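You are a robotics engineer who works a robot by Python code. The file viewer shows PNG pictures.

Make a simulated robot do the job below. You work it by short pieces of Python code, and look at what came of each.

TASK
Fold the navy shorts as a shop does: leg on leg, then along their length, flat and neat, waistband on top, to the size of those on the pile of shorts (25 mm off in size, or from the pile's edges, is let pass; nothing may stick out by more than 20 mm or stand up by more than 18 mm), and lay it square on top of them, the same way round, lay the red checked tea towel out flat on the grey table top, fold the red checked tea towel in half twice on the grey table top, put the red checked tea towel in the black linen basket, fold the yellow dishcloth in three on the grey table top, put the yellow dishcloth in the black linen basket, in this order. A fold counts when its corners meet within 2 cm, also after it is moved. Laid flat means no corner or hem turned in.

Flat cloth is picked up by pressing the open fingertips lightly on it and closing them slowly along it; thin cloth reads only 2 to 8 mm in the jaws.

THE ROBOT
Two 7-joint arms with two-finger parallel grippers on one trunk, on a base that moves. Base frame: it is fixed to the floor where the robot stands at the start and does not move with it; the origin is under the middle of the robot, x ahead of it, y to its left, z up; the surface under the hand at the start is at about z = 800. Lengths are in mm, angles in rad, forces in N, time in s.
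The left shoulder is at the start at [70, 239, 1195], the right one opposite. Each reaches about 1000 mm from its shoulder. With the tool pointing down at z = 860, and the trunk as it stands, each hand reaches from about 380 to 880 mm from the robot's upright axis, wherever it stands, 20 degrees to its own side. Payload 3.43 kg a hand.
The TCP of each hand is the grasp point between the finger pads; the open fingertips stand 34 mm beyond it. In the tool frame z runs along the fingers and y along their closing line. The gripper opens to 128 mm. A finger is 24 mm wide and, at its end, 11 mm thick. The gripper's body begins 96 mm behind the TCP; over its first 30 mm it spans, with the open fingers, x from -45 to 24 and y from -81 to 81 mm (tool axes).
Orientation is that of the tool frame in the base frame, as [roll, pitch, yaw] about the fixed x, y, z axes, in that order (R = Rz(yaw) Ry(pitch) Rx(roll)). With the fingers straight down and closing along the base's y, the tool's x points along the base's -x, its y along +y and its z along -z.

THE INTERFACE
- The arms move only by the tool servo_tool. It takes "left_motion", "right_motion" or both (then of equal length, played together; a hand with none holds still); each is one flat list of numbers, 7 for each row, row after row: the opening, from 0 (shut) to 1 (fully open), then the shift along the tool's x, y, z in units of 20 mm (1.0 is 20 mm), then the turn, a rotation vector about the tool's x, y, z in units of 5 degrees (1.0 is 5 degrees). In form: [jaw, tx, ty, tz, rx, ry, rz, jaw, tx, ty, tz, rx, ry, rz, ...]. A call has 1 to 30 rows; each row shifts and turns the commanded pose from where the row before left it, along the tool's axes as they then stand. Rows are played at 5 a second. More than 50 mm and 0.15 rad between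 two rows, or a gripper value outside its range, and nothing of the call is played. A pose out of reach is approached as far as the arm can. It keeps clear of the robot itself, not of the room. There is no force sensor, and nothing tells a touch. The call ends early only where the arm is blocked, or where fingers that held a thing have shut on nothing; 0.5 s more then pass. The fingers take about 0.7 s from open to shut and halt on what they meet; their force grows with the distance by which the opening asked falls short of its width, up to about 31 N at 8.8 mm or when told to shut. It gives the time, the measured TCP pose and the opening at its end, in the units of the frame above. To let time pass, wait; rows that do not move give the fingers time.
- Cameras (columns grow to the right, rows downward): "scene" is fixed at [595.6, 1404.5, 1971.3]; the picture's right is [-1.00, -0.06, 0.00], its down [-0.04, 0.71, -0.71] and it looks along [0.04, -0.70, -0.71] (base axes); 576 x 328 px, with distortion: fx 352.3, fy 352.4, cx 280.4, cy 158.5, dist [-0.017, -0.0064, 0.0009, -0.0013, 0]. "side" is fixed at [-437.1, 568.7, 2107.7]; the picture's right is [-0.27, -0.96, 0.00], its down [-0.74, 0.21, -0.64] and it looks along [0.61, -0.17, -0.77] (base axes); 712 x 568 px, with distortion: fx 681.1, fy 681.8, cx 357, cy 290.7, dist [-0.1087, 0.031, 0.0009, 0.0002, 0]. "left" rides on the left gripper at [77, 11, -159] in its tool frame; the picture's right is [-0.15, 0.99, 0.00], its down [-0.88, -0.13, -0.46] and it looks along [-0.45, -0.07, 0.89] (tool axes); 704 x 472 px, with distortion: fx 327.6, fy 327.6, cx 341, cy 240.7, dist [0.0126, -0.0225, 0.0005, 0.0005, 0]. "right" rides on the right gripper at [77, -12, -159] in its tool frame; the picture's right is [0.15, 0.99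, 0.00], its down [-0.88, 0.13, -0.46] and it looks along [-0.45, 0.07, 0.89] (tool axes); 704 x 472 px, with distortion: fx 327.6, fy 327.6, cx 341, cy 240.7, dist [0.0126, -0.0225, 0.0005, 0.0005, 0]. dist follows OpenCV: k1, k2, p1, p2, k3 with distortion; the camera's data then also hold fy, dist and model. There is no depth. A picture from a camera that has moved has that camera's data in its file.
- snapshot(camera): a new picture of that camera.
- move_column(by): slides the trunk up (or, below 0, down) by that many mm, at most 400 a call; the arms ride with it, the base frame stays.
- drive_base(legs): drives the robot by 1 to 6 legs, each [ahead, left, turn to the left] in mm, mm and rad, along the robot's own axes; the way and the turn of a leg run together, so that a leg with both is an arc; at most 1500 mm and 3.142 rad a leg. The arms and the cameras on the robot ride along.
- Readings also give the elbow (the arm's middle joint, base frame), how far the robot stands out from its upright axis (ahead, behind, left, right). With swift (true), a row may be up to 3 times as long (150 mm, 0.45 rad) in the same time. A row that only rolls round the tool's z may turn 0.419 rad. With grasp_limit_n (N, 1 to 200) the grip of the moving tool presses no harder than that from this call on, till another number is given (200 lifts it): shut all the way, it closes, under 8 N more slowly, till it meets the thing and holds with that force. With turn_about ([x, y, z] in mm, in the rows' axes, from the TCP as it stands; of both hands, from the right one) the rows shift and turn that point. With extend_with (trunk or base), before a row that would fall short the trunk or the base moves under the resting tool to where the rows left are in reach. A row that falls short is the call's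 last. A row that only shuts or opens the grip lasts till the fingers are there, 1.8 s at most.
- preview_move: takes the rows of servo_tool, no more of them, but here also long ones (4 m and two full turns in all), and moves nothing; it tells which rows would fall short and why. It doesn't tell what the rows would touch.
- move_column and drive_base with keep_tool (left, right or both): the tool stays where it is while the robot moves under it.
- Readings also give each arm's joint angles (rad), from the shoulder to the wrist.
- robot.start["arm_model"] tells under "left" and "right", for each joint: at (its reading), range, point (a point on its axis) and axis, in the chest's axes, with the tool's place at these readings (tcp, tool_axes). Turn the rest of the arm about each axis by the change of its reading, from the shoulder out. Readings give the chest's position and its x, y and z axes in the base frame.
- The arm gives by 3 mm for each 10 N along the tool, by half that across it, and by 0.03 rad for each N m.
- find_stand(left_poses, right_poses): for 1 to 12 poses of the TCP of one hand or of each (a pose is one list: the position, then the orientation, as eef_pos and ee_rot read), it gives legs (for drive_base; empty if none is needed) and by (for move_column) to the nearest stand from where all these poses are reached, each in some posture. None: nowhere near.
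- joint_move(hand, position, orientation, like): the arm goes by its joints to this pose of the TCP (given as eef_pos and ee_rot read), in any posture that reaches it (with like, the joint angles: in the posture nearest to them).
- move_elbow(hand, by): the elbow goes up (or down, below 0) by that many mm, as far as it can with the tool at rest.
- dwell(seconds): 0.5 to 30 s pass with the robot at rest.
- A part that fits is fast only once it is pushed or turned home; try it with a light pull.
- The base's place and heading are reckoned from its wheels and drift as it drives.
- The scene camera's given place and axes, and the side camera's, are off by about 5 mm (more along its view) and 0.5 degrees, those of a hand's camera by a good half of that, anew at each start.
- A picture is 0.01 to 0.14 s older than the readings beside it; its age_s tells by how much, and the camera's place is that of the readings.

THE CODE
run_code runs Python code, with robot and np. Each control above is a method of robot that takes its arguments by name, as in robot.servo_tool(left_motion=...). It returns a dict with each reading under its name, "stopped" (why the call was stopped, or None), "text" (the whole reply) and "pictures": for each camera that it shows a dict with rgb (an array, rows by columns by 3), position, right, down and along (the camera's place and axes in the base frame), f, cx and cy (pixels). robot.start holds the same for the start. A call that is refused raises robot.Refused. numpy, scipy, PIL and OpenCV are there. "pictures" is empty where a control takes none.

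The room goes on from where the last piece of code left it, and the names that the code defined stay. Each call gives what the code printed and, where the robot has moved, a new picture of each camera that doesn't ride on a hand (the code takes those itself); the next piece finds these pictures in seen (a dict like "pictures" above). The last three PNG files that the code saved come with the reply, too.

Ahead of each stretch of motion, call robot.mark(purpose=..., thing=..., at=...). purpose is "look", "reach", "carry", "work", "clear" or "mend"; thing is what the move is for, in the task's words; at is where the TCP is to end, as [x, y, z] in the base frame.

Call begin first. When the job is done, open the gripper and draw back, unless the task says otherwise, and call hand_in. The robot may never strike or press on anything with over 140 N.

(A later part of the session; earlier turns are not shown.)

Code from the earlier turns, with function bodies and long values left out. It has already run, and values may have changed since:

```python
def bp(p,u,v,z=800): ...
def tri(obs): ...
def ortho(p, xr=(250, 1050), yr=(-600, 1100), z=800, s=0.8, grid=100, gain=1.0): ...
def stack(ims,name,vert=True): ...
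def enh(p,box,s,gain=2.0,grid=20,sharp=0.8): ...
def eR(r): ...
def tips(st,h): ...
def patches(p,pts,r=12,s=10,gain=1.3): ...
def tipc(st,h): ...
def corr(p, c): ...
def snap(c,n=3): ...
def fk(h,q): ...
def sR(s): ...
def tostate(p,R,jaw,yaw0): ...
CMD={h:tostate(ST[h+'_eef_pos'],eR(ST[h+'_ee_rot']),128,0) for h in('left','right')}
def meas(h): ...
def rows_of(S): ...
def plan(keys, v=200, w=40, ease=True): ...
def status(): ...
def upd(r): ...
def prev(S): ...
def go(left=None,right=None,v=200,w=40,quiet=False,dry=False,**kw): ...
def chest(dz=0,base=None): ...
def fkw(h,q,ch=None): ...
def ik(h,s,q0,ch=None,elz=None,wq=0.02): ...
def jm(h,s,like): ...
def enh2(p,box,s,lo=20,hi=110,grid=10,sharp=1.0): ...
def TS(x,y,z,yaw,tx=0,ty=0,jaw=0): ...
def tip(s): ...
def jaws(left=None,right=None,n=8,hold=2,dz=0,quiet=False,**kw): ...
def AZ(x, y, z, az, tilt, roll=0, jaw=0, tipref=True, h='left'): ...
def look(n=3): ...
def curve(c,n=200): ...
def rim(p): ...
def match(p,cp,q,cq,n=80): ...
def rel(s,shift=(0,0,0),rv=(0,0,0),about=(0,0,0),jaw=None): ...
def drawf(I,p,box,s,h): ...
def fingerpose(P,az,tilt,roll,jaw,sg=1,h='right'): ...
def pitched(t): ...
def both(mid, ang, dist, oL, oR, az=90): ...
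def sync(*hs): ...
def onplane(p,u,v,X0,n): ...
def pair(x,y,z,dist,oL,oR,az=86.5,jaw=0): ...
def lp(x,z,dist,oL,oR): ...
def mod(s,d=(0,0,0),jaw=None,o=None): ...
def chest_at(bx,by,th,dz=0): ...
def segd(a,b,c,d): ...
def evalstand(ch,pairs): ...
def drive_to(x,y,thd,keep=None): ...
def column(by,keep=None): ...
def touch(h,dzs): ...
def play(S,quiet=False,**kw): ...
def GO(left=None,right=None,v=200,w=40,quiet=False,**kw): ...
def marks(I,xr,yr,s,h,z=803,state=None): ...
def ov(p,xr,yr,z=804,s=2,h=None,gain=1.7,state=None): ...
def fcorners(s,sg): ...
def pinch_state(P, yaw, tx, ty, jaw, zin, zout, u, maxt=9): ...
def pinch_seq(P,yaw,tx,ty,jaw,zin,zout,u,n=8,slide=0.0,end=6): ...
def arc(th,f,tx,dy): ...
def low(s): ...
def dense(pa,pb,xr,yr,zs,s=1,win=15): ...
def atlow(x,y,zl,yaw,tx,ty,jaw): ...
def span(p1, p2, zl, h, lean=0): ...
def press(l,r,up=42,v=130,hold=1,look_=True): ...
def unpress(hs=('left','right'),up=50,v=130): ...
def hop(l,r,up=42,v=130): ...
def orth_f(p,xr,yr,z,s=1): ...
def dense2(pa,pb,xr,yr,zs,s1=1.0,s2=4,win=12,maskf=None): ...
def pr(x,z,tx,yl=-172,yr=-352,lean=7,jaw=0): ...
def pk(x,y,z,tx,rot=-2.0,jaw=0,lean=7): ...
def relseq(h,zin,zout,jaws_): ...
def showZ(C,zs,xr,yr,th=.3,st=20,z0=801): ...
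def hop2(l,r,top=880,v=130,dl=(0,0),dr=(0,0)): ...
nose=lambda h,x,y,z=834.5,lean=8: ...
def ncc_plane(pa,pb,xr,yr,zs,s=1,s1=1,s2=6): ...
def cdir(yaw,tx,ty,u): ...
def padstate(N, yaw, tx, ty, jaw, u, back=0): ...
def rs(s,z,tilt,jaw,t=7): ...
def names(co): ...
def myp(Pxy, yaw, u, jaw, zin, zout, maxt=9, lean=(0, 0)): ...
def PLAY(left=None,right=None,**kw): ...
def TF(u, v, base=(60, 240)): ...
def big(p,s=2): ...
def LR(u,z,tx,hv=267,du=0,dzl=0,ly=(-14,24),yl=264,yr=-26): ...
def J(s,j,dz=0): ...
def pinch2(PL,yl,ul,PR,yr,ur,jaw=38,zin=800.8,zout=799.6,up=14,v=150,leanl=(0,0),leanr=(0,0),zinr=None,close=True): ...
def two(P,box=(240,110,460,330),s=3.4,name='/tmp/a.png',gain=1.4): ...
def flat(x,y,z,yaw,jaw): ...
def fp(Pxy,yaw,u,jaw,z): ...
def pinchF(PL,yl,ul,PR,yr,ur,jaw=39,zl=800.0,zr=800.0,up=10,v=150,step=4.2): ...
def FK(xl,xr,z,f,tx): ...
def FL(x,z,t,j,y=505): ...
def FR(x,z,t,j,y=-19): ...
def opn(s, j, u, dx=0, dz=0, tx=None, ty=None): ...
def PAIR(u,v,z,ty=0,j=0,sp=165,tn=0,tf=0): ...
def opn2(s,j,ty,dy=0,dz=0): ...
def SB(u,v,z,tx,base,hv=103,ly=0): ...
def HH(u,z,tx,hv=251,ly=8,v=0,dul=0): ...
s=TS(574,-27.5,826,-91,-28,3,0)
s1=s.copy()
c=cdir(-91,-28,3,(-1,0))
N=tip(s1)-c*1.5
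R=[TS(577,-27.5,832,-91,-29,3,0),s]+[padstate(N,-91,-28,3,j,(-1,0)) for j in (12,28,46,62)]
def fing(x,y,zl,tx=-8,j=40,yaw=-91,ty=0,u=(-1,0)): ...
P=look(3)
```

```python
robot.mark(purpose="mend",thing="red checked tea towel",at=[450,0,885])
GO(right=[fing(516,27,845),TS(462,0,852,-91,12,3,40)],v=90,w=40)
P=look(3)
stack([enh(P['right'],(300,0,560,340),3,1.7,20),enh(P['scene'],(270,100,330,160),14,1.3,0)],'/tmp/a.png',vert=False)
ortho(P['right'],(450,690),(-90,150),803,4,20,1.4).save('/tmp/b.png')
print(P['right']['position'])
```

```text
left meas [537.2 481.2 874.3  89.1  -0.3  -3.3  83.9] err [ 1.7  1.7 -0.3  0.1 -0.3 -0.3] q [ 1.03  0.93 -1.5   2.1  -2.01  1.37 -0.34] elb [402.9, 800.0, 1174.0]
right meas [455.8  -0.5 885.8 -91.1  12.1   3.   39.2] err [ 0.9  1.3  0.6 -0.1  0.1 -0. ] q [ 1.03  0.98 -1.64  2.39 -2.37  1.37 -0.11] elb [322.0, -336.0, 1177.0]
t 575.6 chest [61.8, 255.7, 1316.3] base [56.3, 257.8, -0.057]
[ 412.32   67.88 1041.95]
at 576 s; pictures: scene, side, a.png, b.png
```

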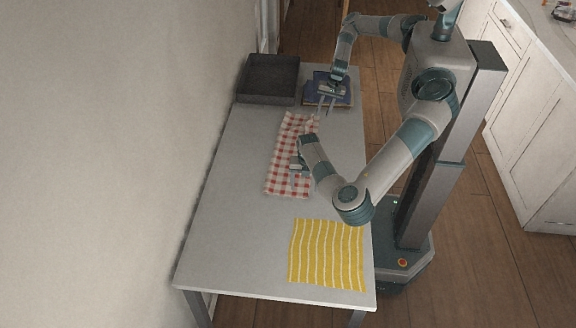

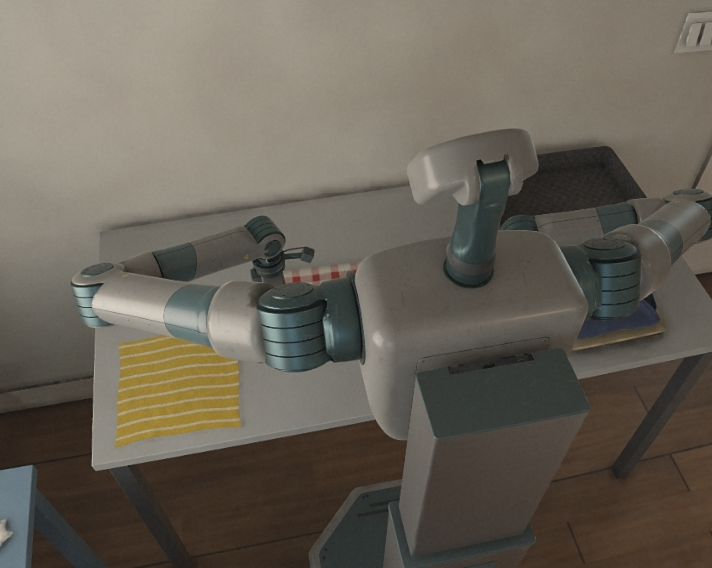

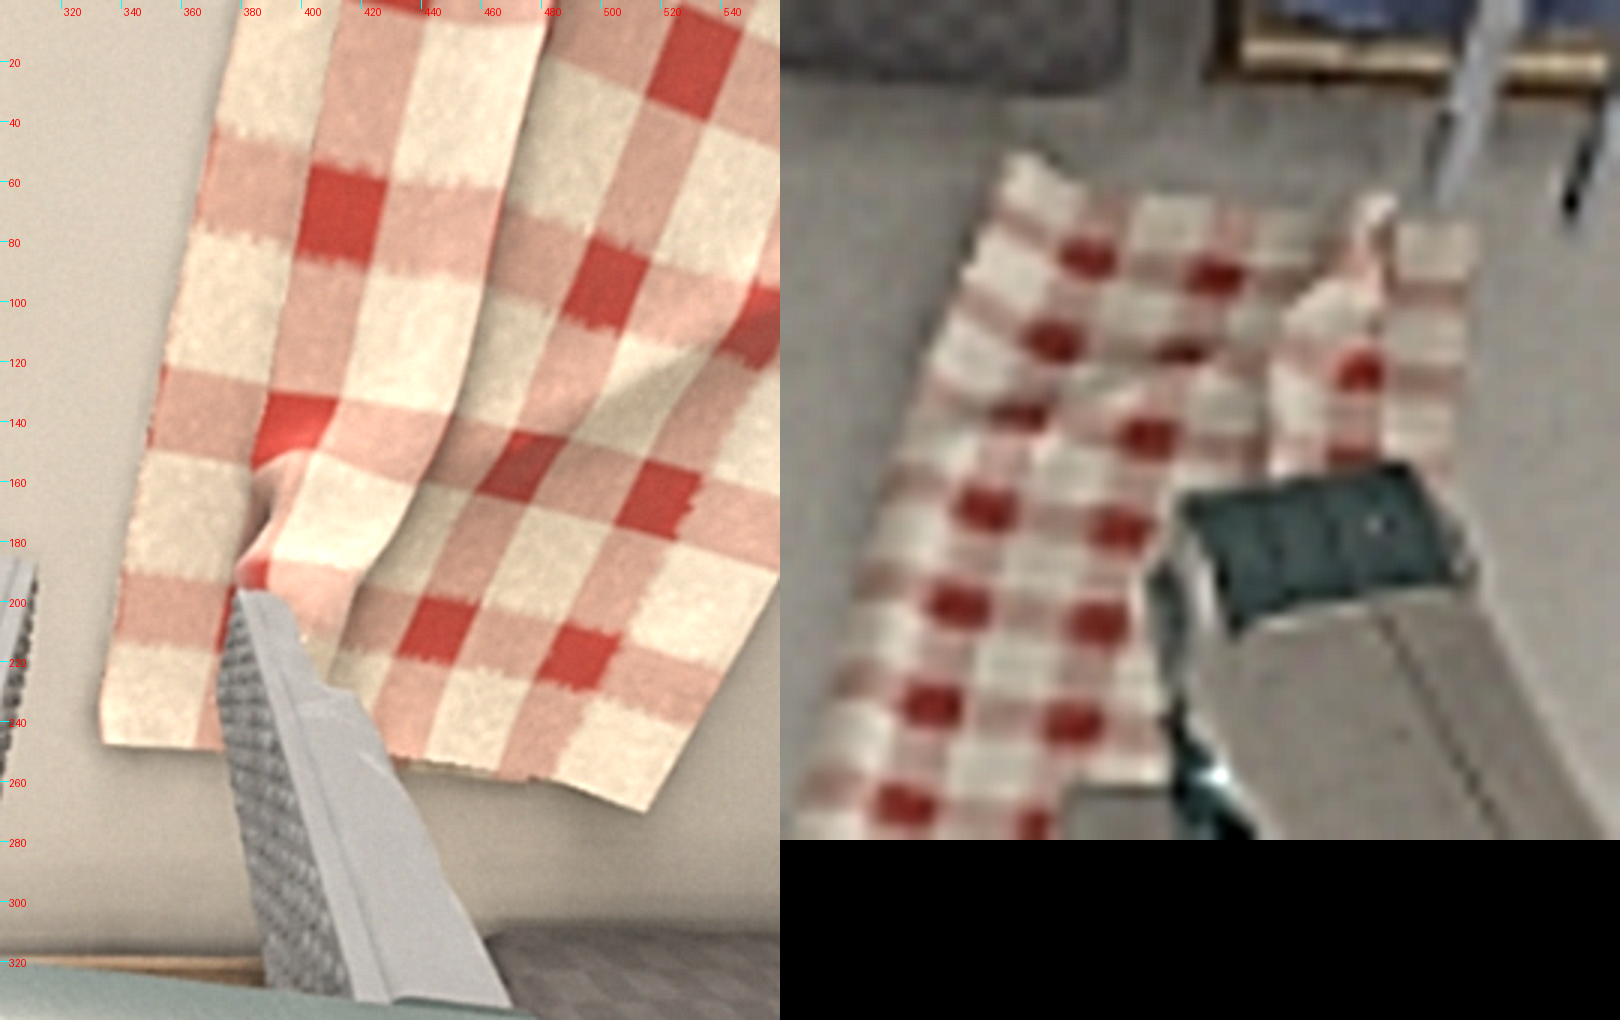

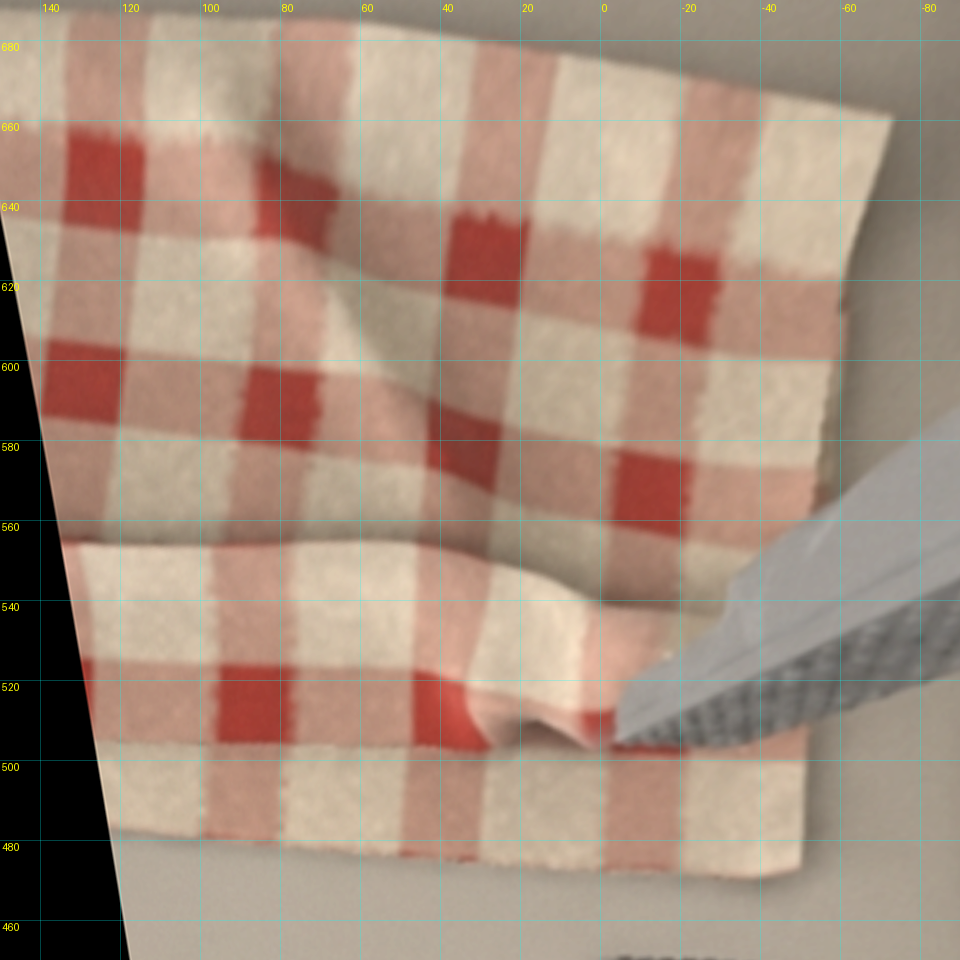

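```python
Pold=P
GO(right=[TS(485,-22,850,-91,22,3,62)],v=70,w=40)
P=look(4)
stack([enh(P['right'],(290,80,450,280),5,1.7,20),enh(P['scene'],(290,105,325,135),20,1.3,0)],'/tmp/a.png',vert=False)
print(P['right']['position'])
```

```text
left meas [536.8 481.  874.6  89.1  -0.1  -3.3  83.9] err [ 1.3  1.5 -0.   0.1 -0.1 -0.3] q [ 1.03  0.93 -1.5   2.1  -2.01  1.37 -0.34] elb [402.9, 800.0, 1174.0]
right meas [472.1 -22.6 882.  -90.7  21.9   3.1  61.6] err [-0.2  1.1  0.5  0.3 -0.1  0.1] q [ 0.96  1.04 -1.65  2.41 -2.61  1.3  -0.1 ] elb [291.0, -352.0, 1176.0]
t 576.8 chest [61.3, 255.4, 1316.2] base [56.3, 257.8, -0.057]
[ 402.27   45.78 1028.54]
at 577 s; pictures: scene, side, a.png
```

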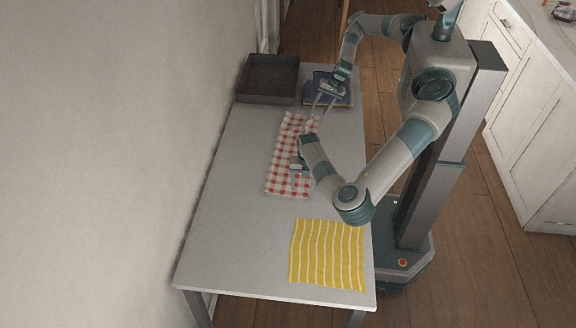

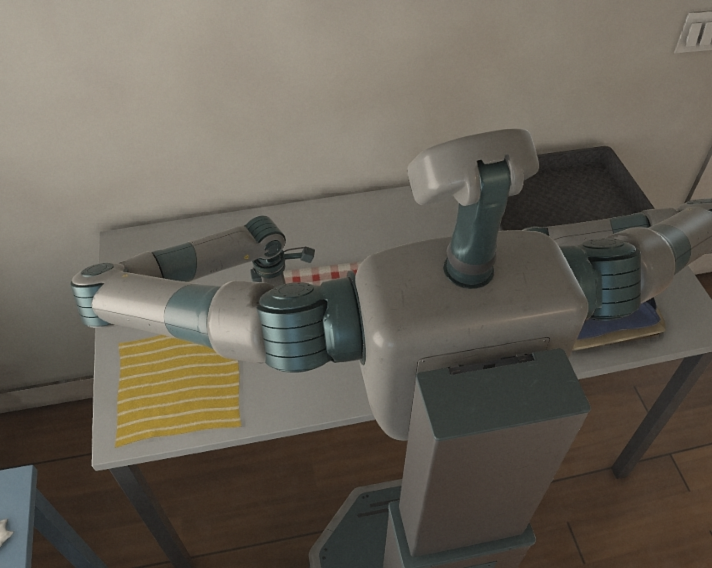

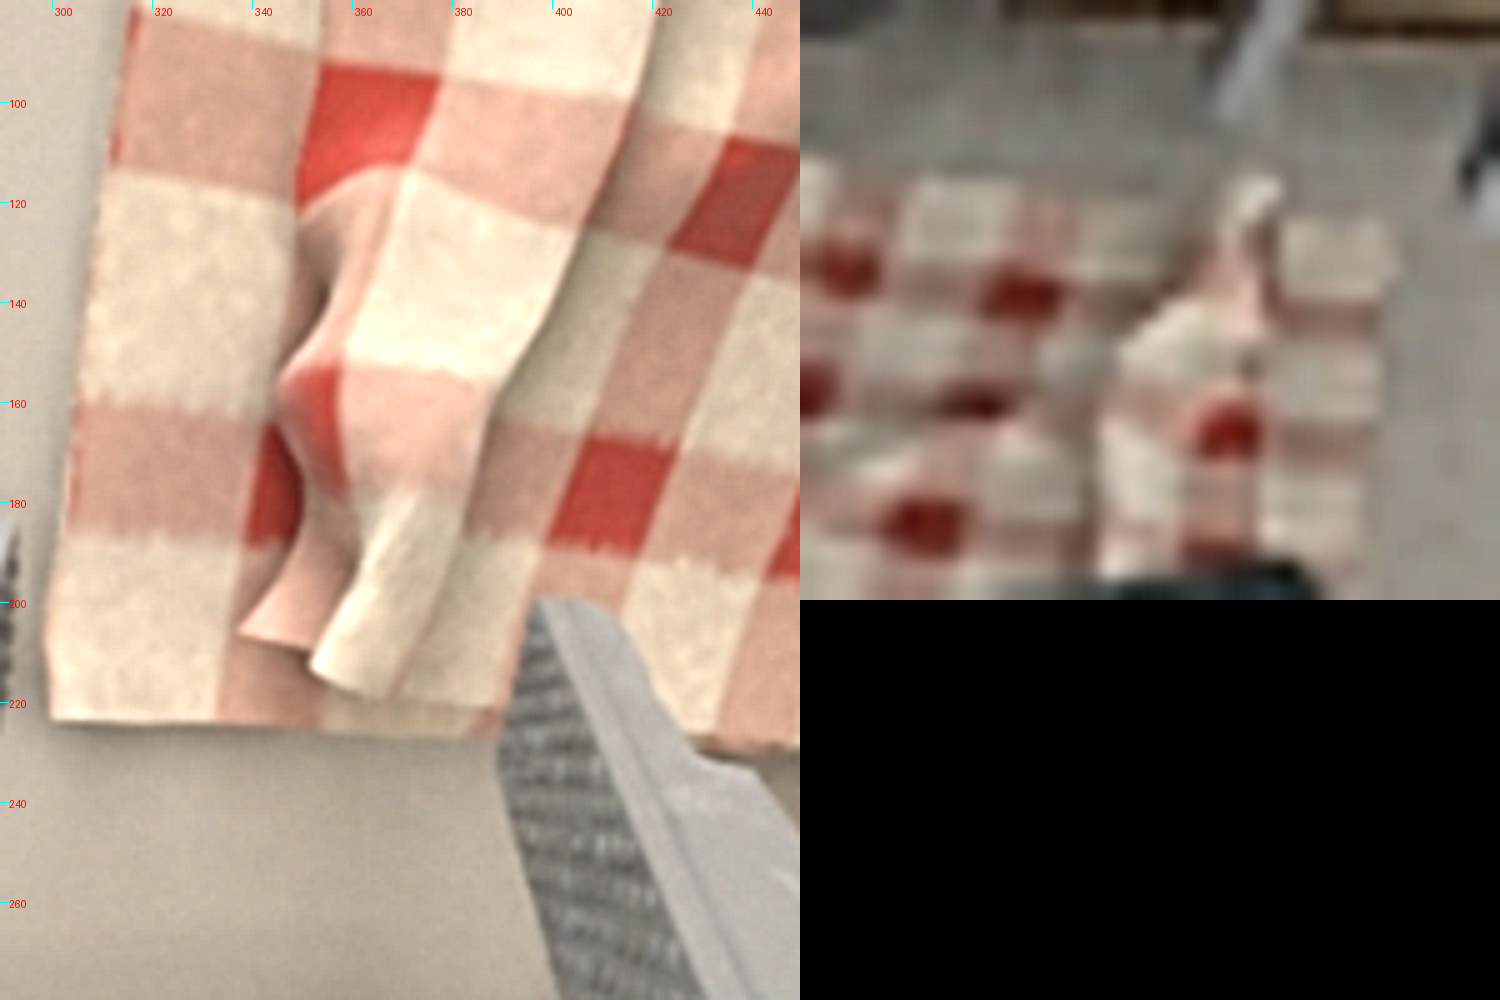

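```python
def camat(p,s_now,s_then):
    Rn=sR(np.array(s_now,float)); Rt=sR(np.array(s_then,float)); M=Rt@Rn.T
    q=dict(p); q['position']=np.array(s_then[:3])+M@(np.array(p['position'])-np.array(s_now[:3]))
    for k in('right','down','along'): q[k]=M@np.array(p[k])
    return q
pA=camat(P['right'],[472.1,-22.6,882,-90.7,21.9,3.1,0],[496.8,28.7,861.2,-91.2,-8.1,0.1,0])
pC=P['right']; pB=Pold['right']
def T(*obs):
    A=np.zeros((3,3));b=np.zeros(3);rs=[]
    for p,u,v in obs:
        o=np.array(p['position']); d=np.array(bp(p,u,v,800))-o; d/=np.linalg.norm(d); M=np.eye(3)-np.outer(d,d); A+=M;b+=M@o; rs.append((M,o))
    X=np.linalg.solve(A,b); return np.round(X,1),[round(float(np.linalg.norm(M@(X-o))),1) for M,o in rs]
print('lower corner',T((pC,299.5,223),(pA,309,285),(pB,333,246.5)))
print('tip',T((pC,337.5,205.5),(pA,347,281)))
print('omega outer',T((pC,352,212),(pA,346,293)))
print('bulge edge',T((pC,345,157),(pA,355.5,237),(pB,379,190)))
print('plateau red/beige',T((pC,357.5,151.5),(pB,390.7,185.7)))
print('arch start',T((pC,349,123),(pB,384,156),(pA,363,203)))
print('arch top',T((pC,369,113),(pB,404,149)))
```

```text
lower corner (array([471.3, -47.9, 806.2]), [0.3, 0.5, 0.3])
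tip (array([500.3, -34.5, 809.1]), [1.6, 1.6])
omega outer (array([502.2, -31.1, 830.4]), [0.7, 0.7])
bulge edge (array([501.7,   2.7, 808.3]), [1.1, 1.0, 0.2])
plateau red/beige (array([507.2,   8.9, 815.6]), [0.6, 0.6])
arch start (array([503.2,  26.9, 803.2]), [0.4, 0.9, 0.6])
arch top (array([517.9,  34.4, 803.1]), [0.3, 0.3])
at 577 s; pictures: none, as the robot has not moved
```

```python
robot.mark(purpose="reach",thing="red checked tea towel",at=[510,226,900])
L=[TS(600,420,880,120,0,-3,70),TS(682,250,875,177,0,0,52)]
R=[TS(495,60,885,-60,8,3,56),TS(507,205,875,-3,0,0,52)]
GO(left=L,right=R,v=200,w=60)
P=look(3)
a=ortho(P['left'],(460,760),(60,400),803,2.6,20,1.4); b=ortho(P['right'],(460,760),(60,400),803,2.6,20,1.4)
stack([a,b],'/tmp/a.png',vert=False)
stack([big(P['left'],1.3),big(P['right'],1.3)],'/tmp/b.png',vert=False)
```

```text
left meas [683.2 251.4 909.1 177.1   0.1  -0.1  52.6] err [ 1.2  1.4  0.1  0.1  0.1 -0.1] q [ 1.12  0.27 -1.33  1.48 -2.02  1.63  1.15] elb [527.0, 555.0, 1141.0]
right meas [507.5 205.9 909.9  -3.1  -0.3  -0.   52.6] err [ 0.5  0.9  0.9 -0.1 -0.3 -0. ] q [ 1.34  0.35 -1.79  2.03 -1.91  1.4  -1.41] elb [507.0, -125.0, 1214.0]
t 579.9 chest [63.2, 255.4, 1317.1] base [56.3, 257.8, -0.057]
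at 580 s; pictures: scene, side, a.png, b.png
```

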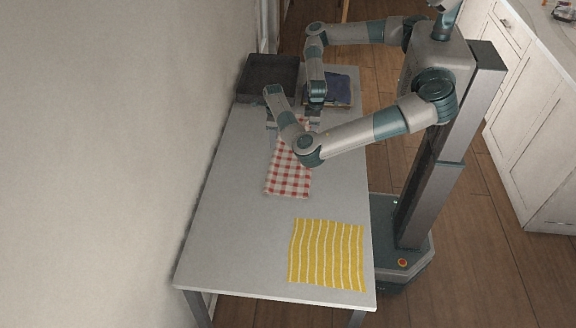

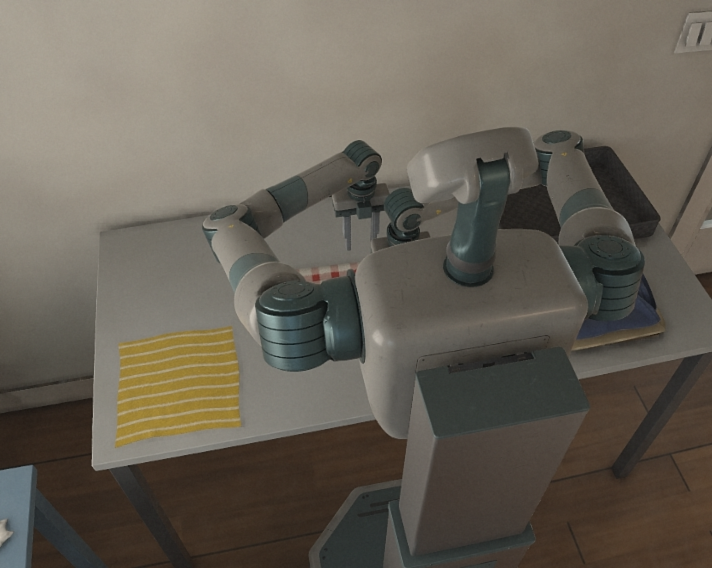

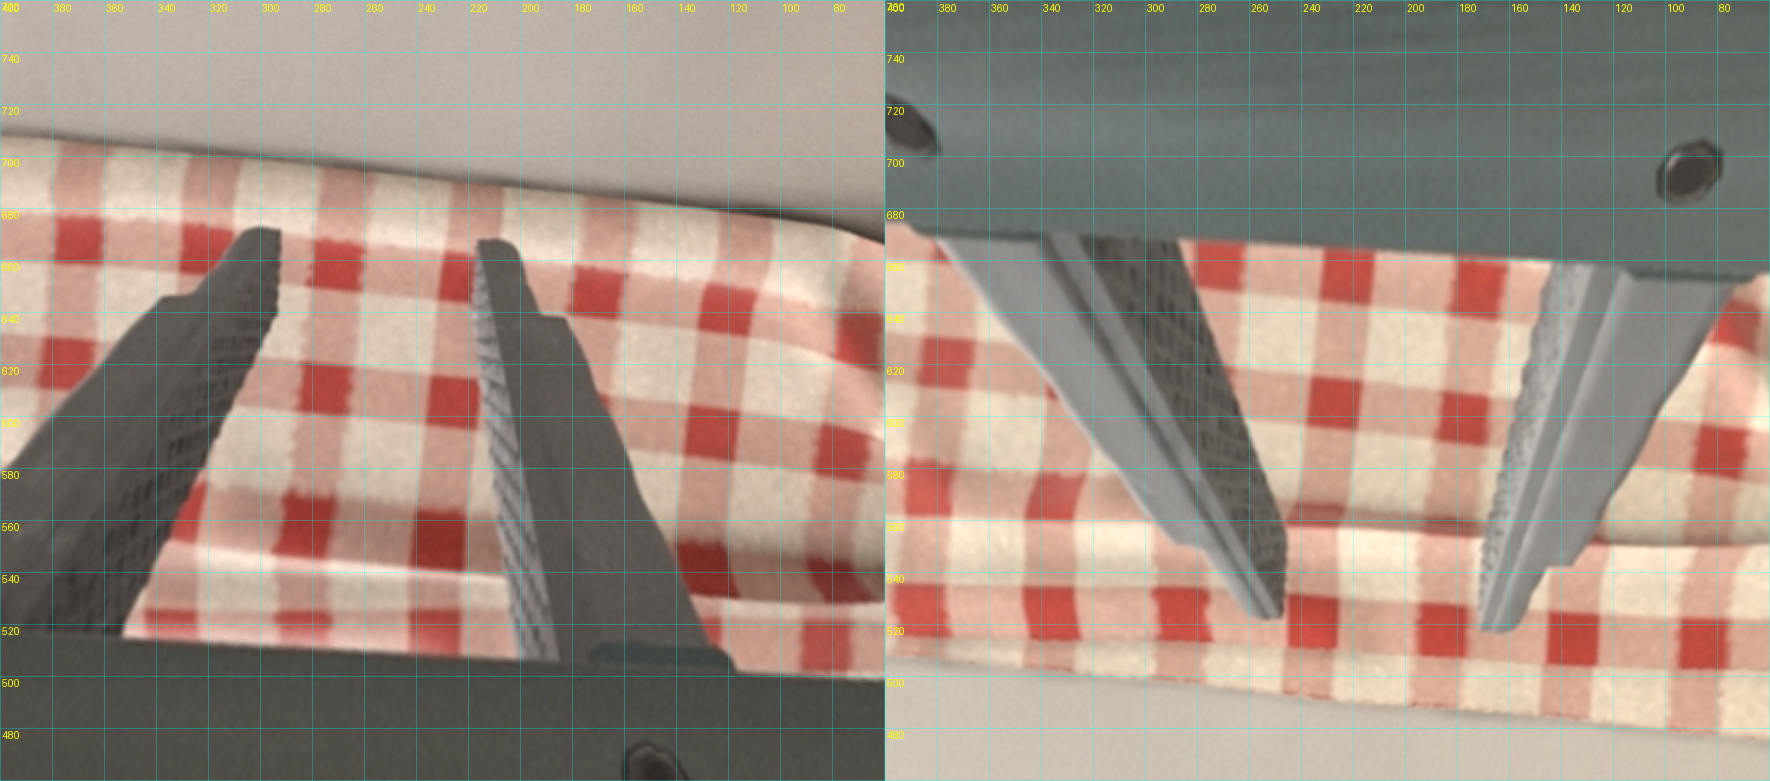

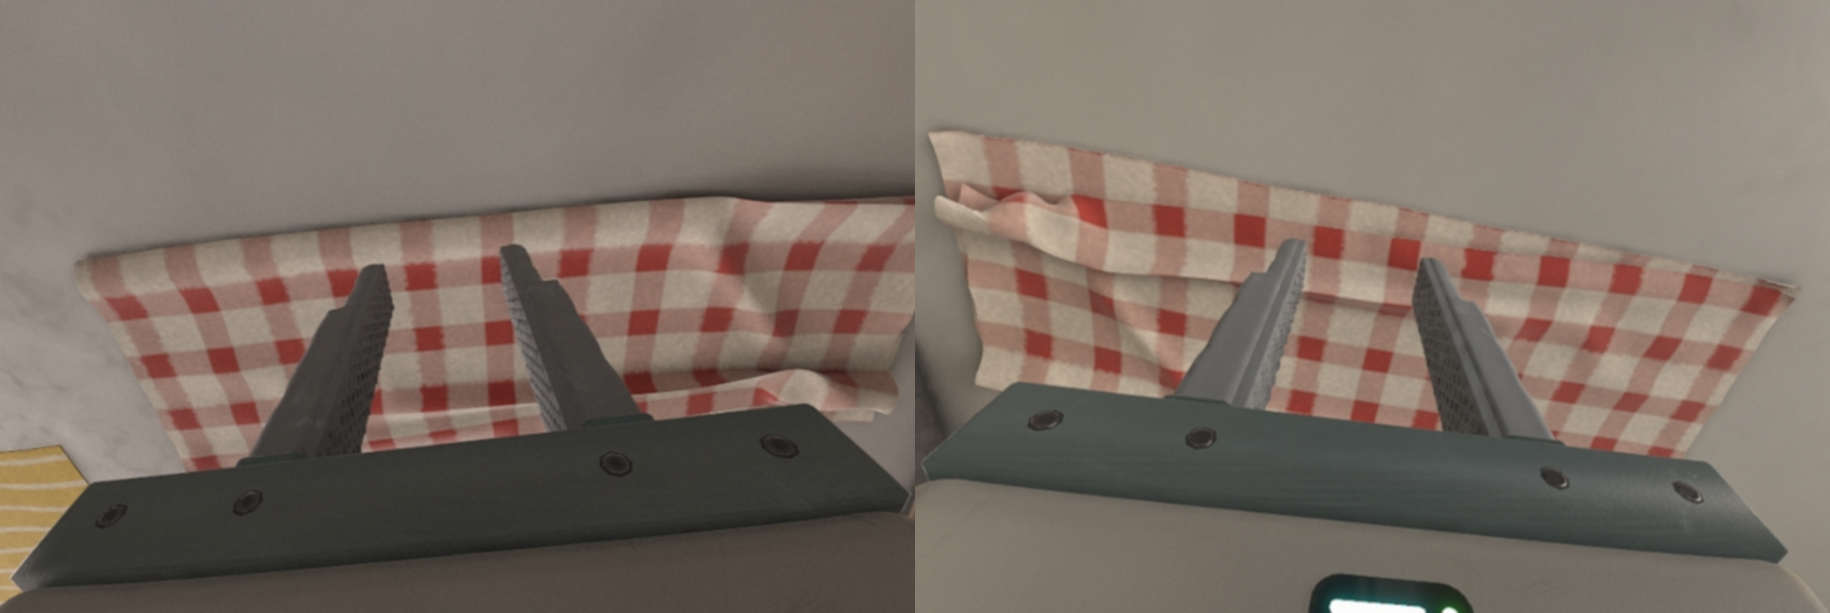

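```python
robot.mark(purpose="mend",thing="red checked tea towel",at=[524,62,836])
GO(right=[TS(520,130,865,-50,0,0,42),fing(556,62,838,0,36,-92)],v=160,w=70)
P=look(2)
ortho(P['right'],(450,690),(-70,170),803,4,20,1.4).save('/tmp/b.png')
print(P['right']['position'])
```

```text
left meas [683.2 251.4 909.1 177.1  -0.   -0.   52.6] err [ 1.2  1.4  0.1  0.1 -0.  -0. ] q [ 1.12  0.28 -1.33  1.48 -2.01  1.63  1.14] elb [528.0, 555.0, 1141.0]
right meas [538.1  64.4 873.3 -91.8   0.1   0.1  36.4] err [0.1 1.8 1.3 0.2 0.1 0.1] q [ 1.16  0.68 -1.63  2.02 -2.01  1.43 -0.22] elb [423.0, -249.0, 1173.0]
t 583.6 chest [63.0, 254.7, 1316.2] base [56.3, 257.8, -0.057]
[ 528.57  140.97 1031.41]
at 584 s; pictures: scene, side, b.png
```

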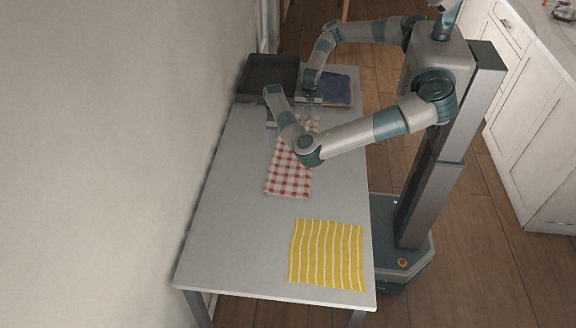

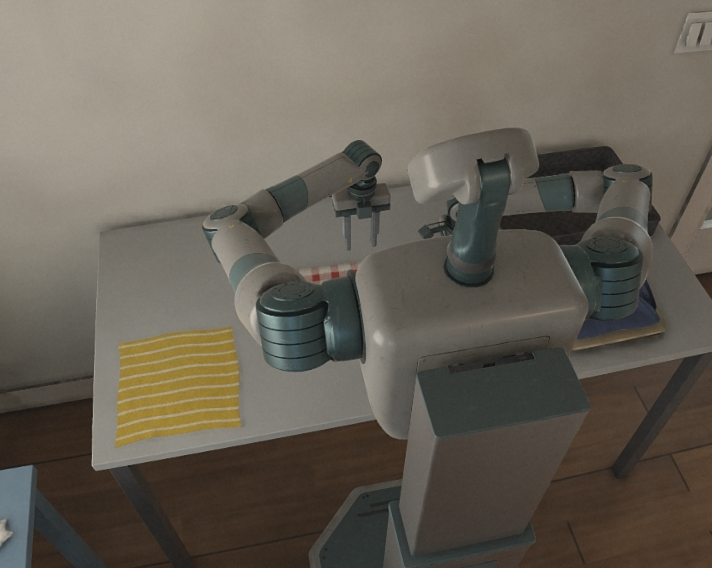

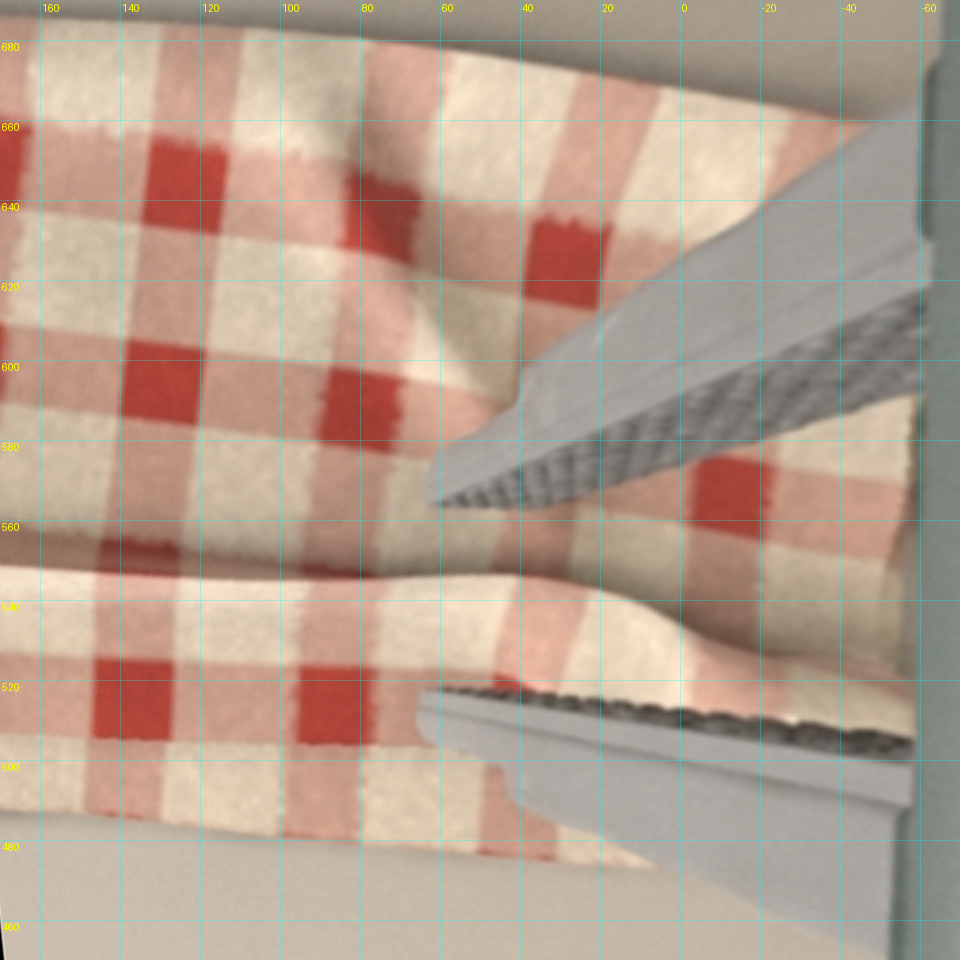

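```python
GO(right=[fing(556,60,810,0,36,-92)],v=80,quiet=True)
PLAY(right=[fing(556,60,805,0,36,-92),fing(556,60,802,0,36,-92),fing(556,60,800.9,0,36,-92),fing(556,60,800.9,0,36,-92)]+[fing(556,60,800.9,0,j,-92) for j in (41,46.5,52,57.5,63,63)])
P=look(2)
ortho(P['right'],(450,690),(-70,170),803,4,20,1.4).save('/tmp/b.png')
enh(P['scene'],(270,100,330,160),14,1.3,0).save('/tmp/a.png')
```

```text
left meas [683.2 251.5 909.1 177.1  -0.   -0.   52.6] err [ 1.2  1.5  0.1  0.1 -0.  -0. ] q [ 1.12  0.28 -1.33  1.48 -2.01  1.63  1.14] elb [528.0, 555.0, 1141.0]
right meas [525.   63.4 836.6 -92.1  -0.   -0.3  62.6] err [ 0.5  2.3  1.7 -0.1 -0.  -0.3] q [ 1.11  0.67 -1.67  2.   -2.08  1.38 -0.2 ] elb [416.0, -246.0, 1155.0]
t 586.9 chest [62.9, 254.8, 1316.0] base [56.4, 257.8, -0.057]
at 587 s; pictures: scene, side, b.png, a.png
```

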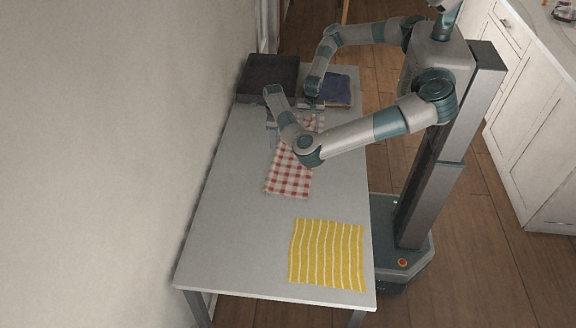

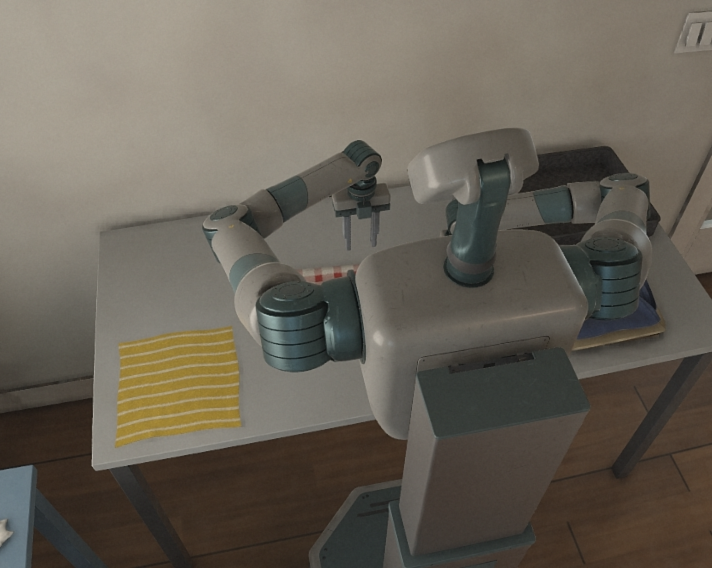

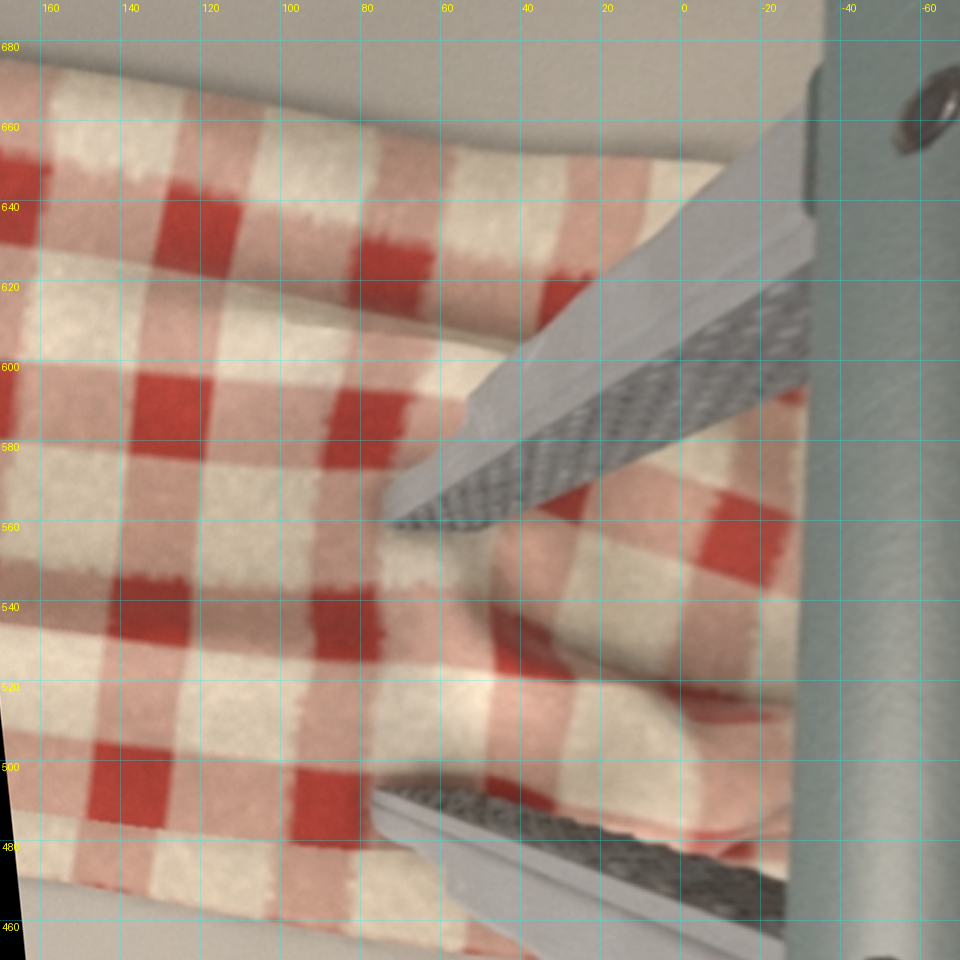

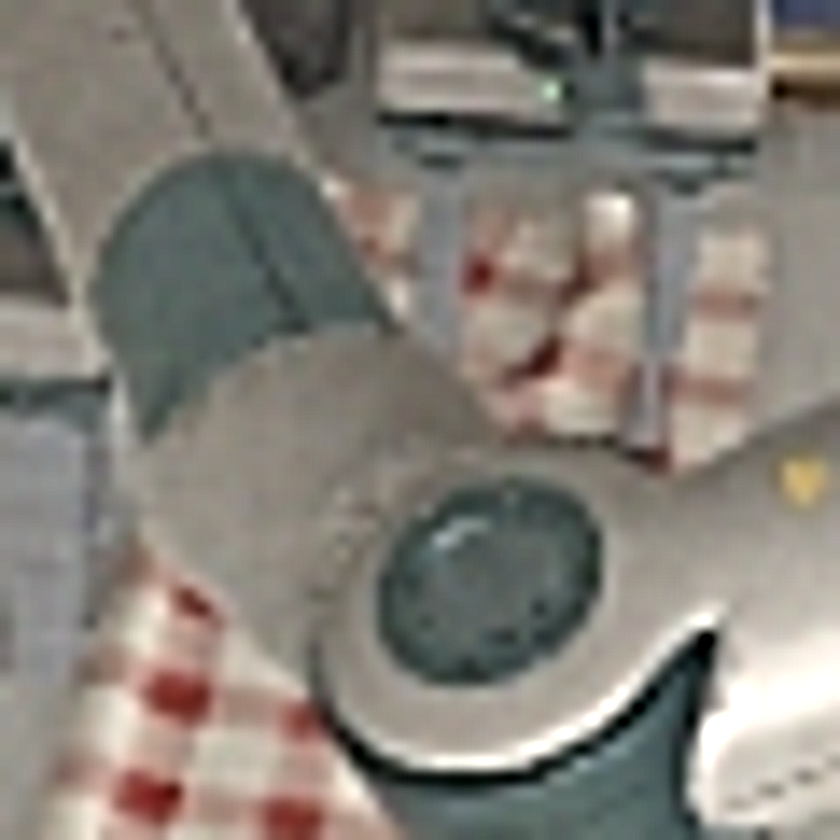

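```python
robot.mark(purpose="mend",thing="red checked tea towel",at=[645,-30,885])
L=[TS(690,380,872,130,0,0,52),TS(700,478,850,88,0,0,52)]
s=CMD['right'].copy()
R=[J(s,63,22),TS(590,20,856,-95,0,0,58),TS(645,-32,855,-97,0,0,52)]
GO(left=L,right=R,v=170,w=60)
P=look(3)
a=ortho(P['left'],(480,780),(340,560),803,3,20,1.3); b=ortho(P['right'],(420,720),(-110,130),803,3,20,1.4)
stack([a,b],'/tmp/a.png',vert=False)
stack([big(P['left'],1.3),big(P['right'],1.3)],'/tmp/b.png',vert=False)
enh(P['scene'],(245,95,345,205),8,1.3,0).save('/tmp/c.png')
print(P['left']['position'],P['right']['position'])
```

```text
Traceback (most recent call last):
  File "code237", line 5, in <module>
    GO(left=L,right=R,v=170,w=60)
    ~~^^^^^^^^^^^^^^^^^^^^^^^^^^^
  File "code62", line 17, in GO
    S=plan({h:k for h,k in(('left',left),('right',right)) if k is not None},v,w)
  File "code8", line 26, in plan
    t=np.r_[0,np.cumsum(T)];F={h:PchipInterpolator(t,K[h]) for h in hs}
                                 ~~~~~~~~~~~~~~~~~^^^^^^^^
ValueError: The length of `y` along `axis`=0 doesn't match the length of `x`
at 587 s; pictures: none, as the robot has not moved
```

```python
L=[TS(684,275,876,170,0,0,52),TS(692,390,870,126,0,0,52),TS(700,478,850,88,0,0,52)]
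GO(left=L,right=R,v=170,w=60)
P=look(3)
a=ortho(P['left'],(480,780),(340,560),803,3,20,1.3); b=ortho(P['right'],(420,720),(-110,130),803,3,20,1.4)
stack([a,b],'/tmp/a.png',vert=False)
stack([big(P['left'],1.3),big(P['right'],1.3)],'/tmp/b.png',vert=False)
enh(P['scene'],(245,95,345,205),8,1.3,0).save('/tmp/c.png')
print(P['left']['position'],P['right']['position'])
```

```text
left meas [701.  480.1 883.5  88.2   0.   -0.2  52.6] err [ 1.   2.1 -0.5  0.2  0.  -0.2] q [ 1.17  0.71 -1.47  1.58 -1.88  1.4  -0.67] elb [474.0, 729.0, 1185.0]
right meas [644.8 -30.2 890.2 -97.   -0.   -0.3  52.9] err [-0.2  1.8  1.2  0.  -0.  -0.3] q [ 1.23  0.74 -1.57  1.69 -1.86  1.38 -0.53] elb [416.0, -271.0, 1203.0]
t 590.6 chest [63.1, 255.6, 1316.0] base [56.3, 257.8, -0.057]
[ 686.92  402.03 1037.84] [ 642.6    47.89 1047.82]
at 591 s; pictures: scene, side, a.png, b.png, c.png
```

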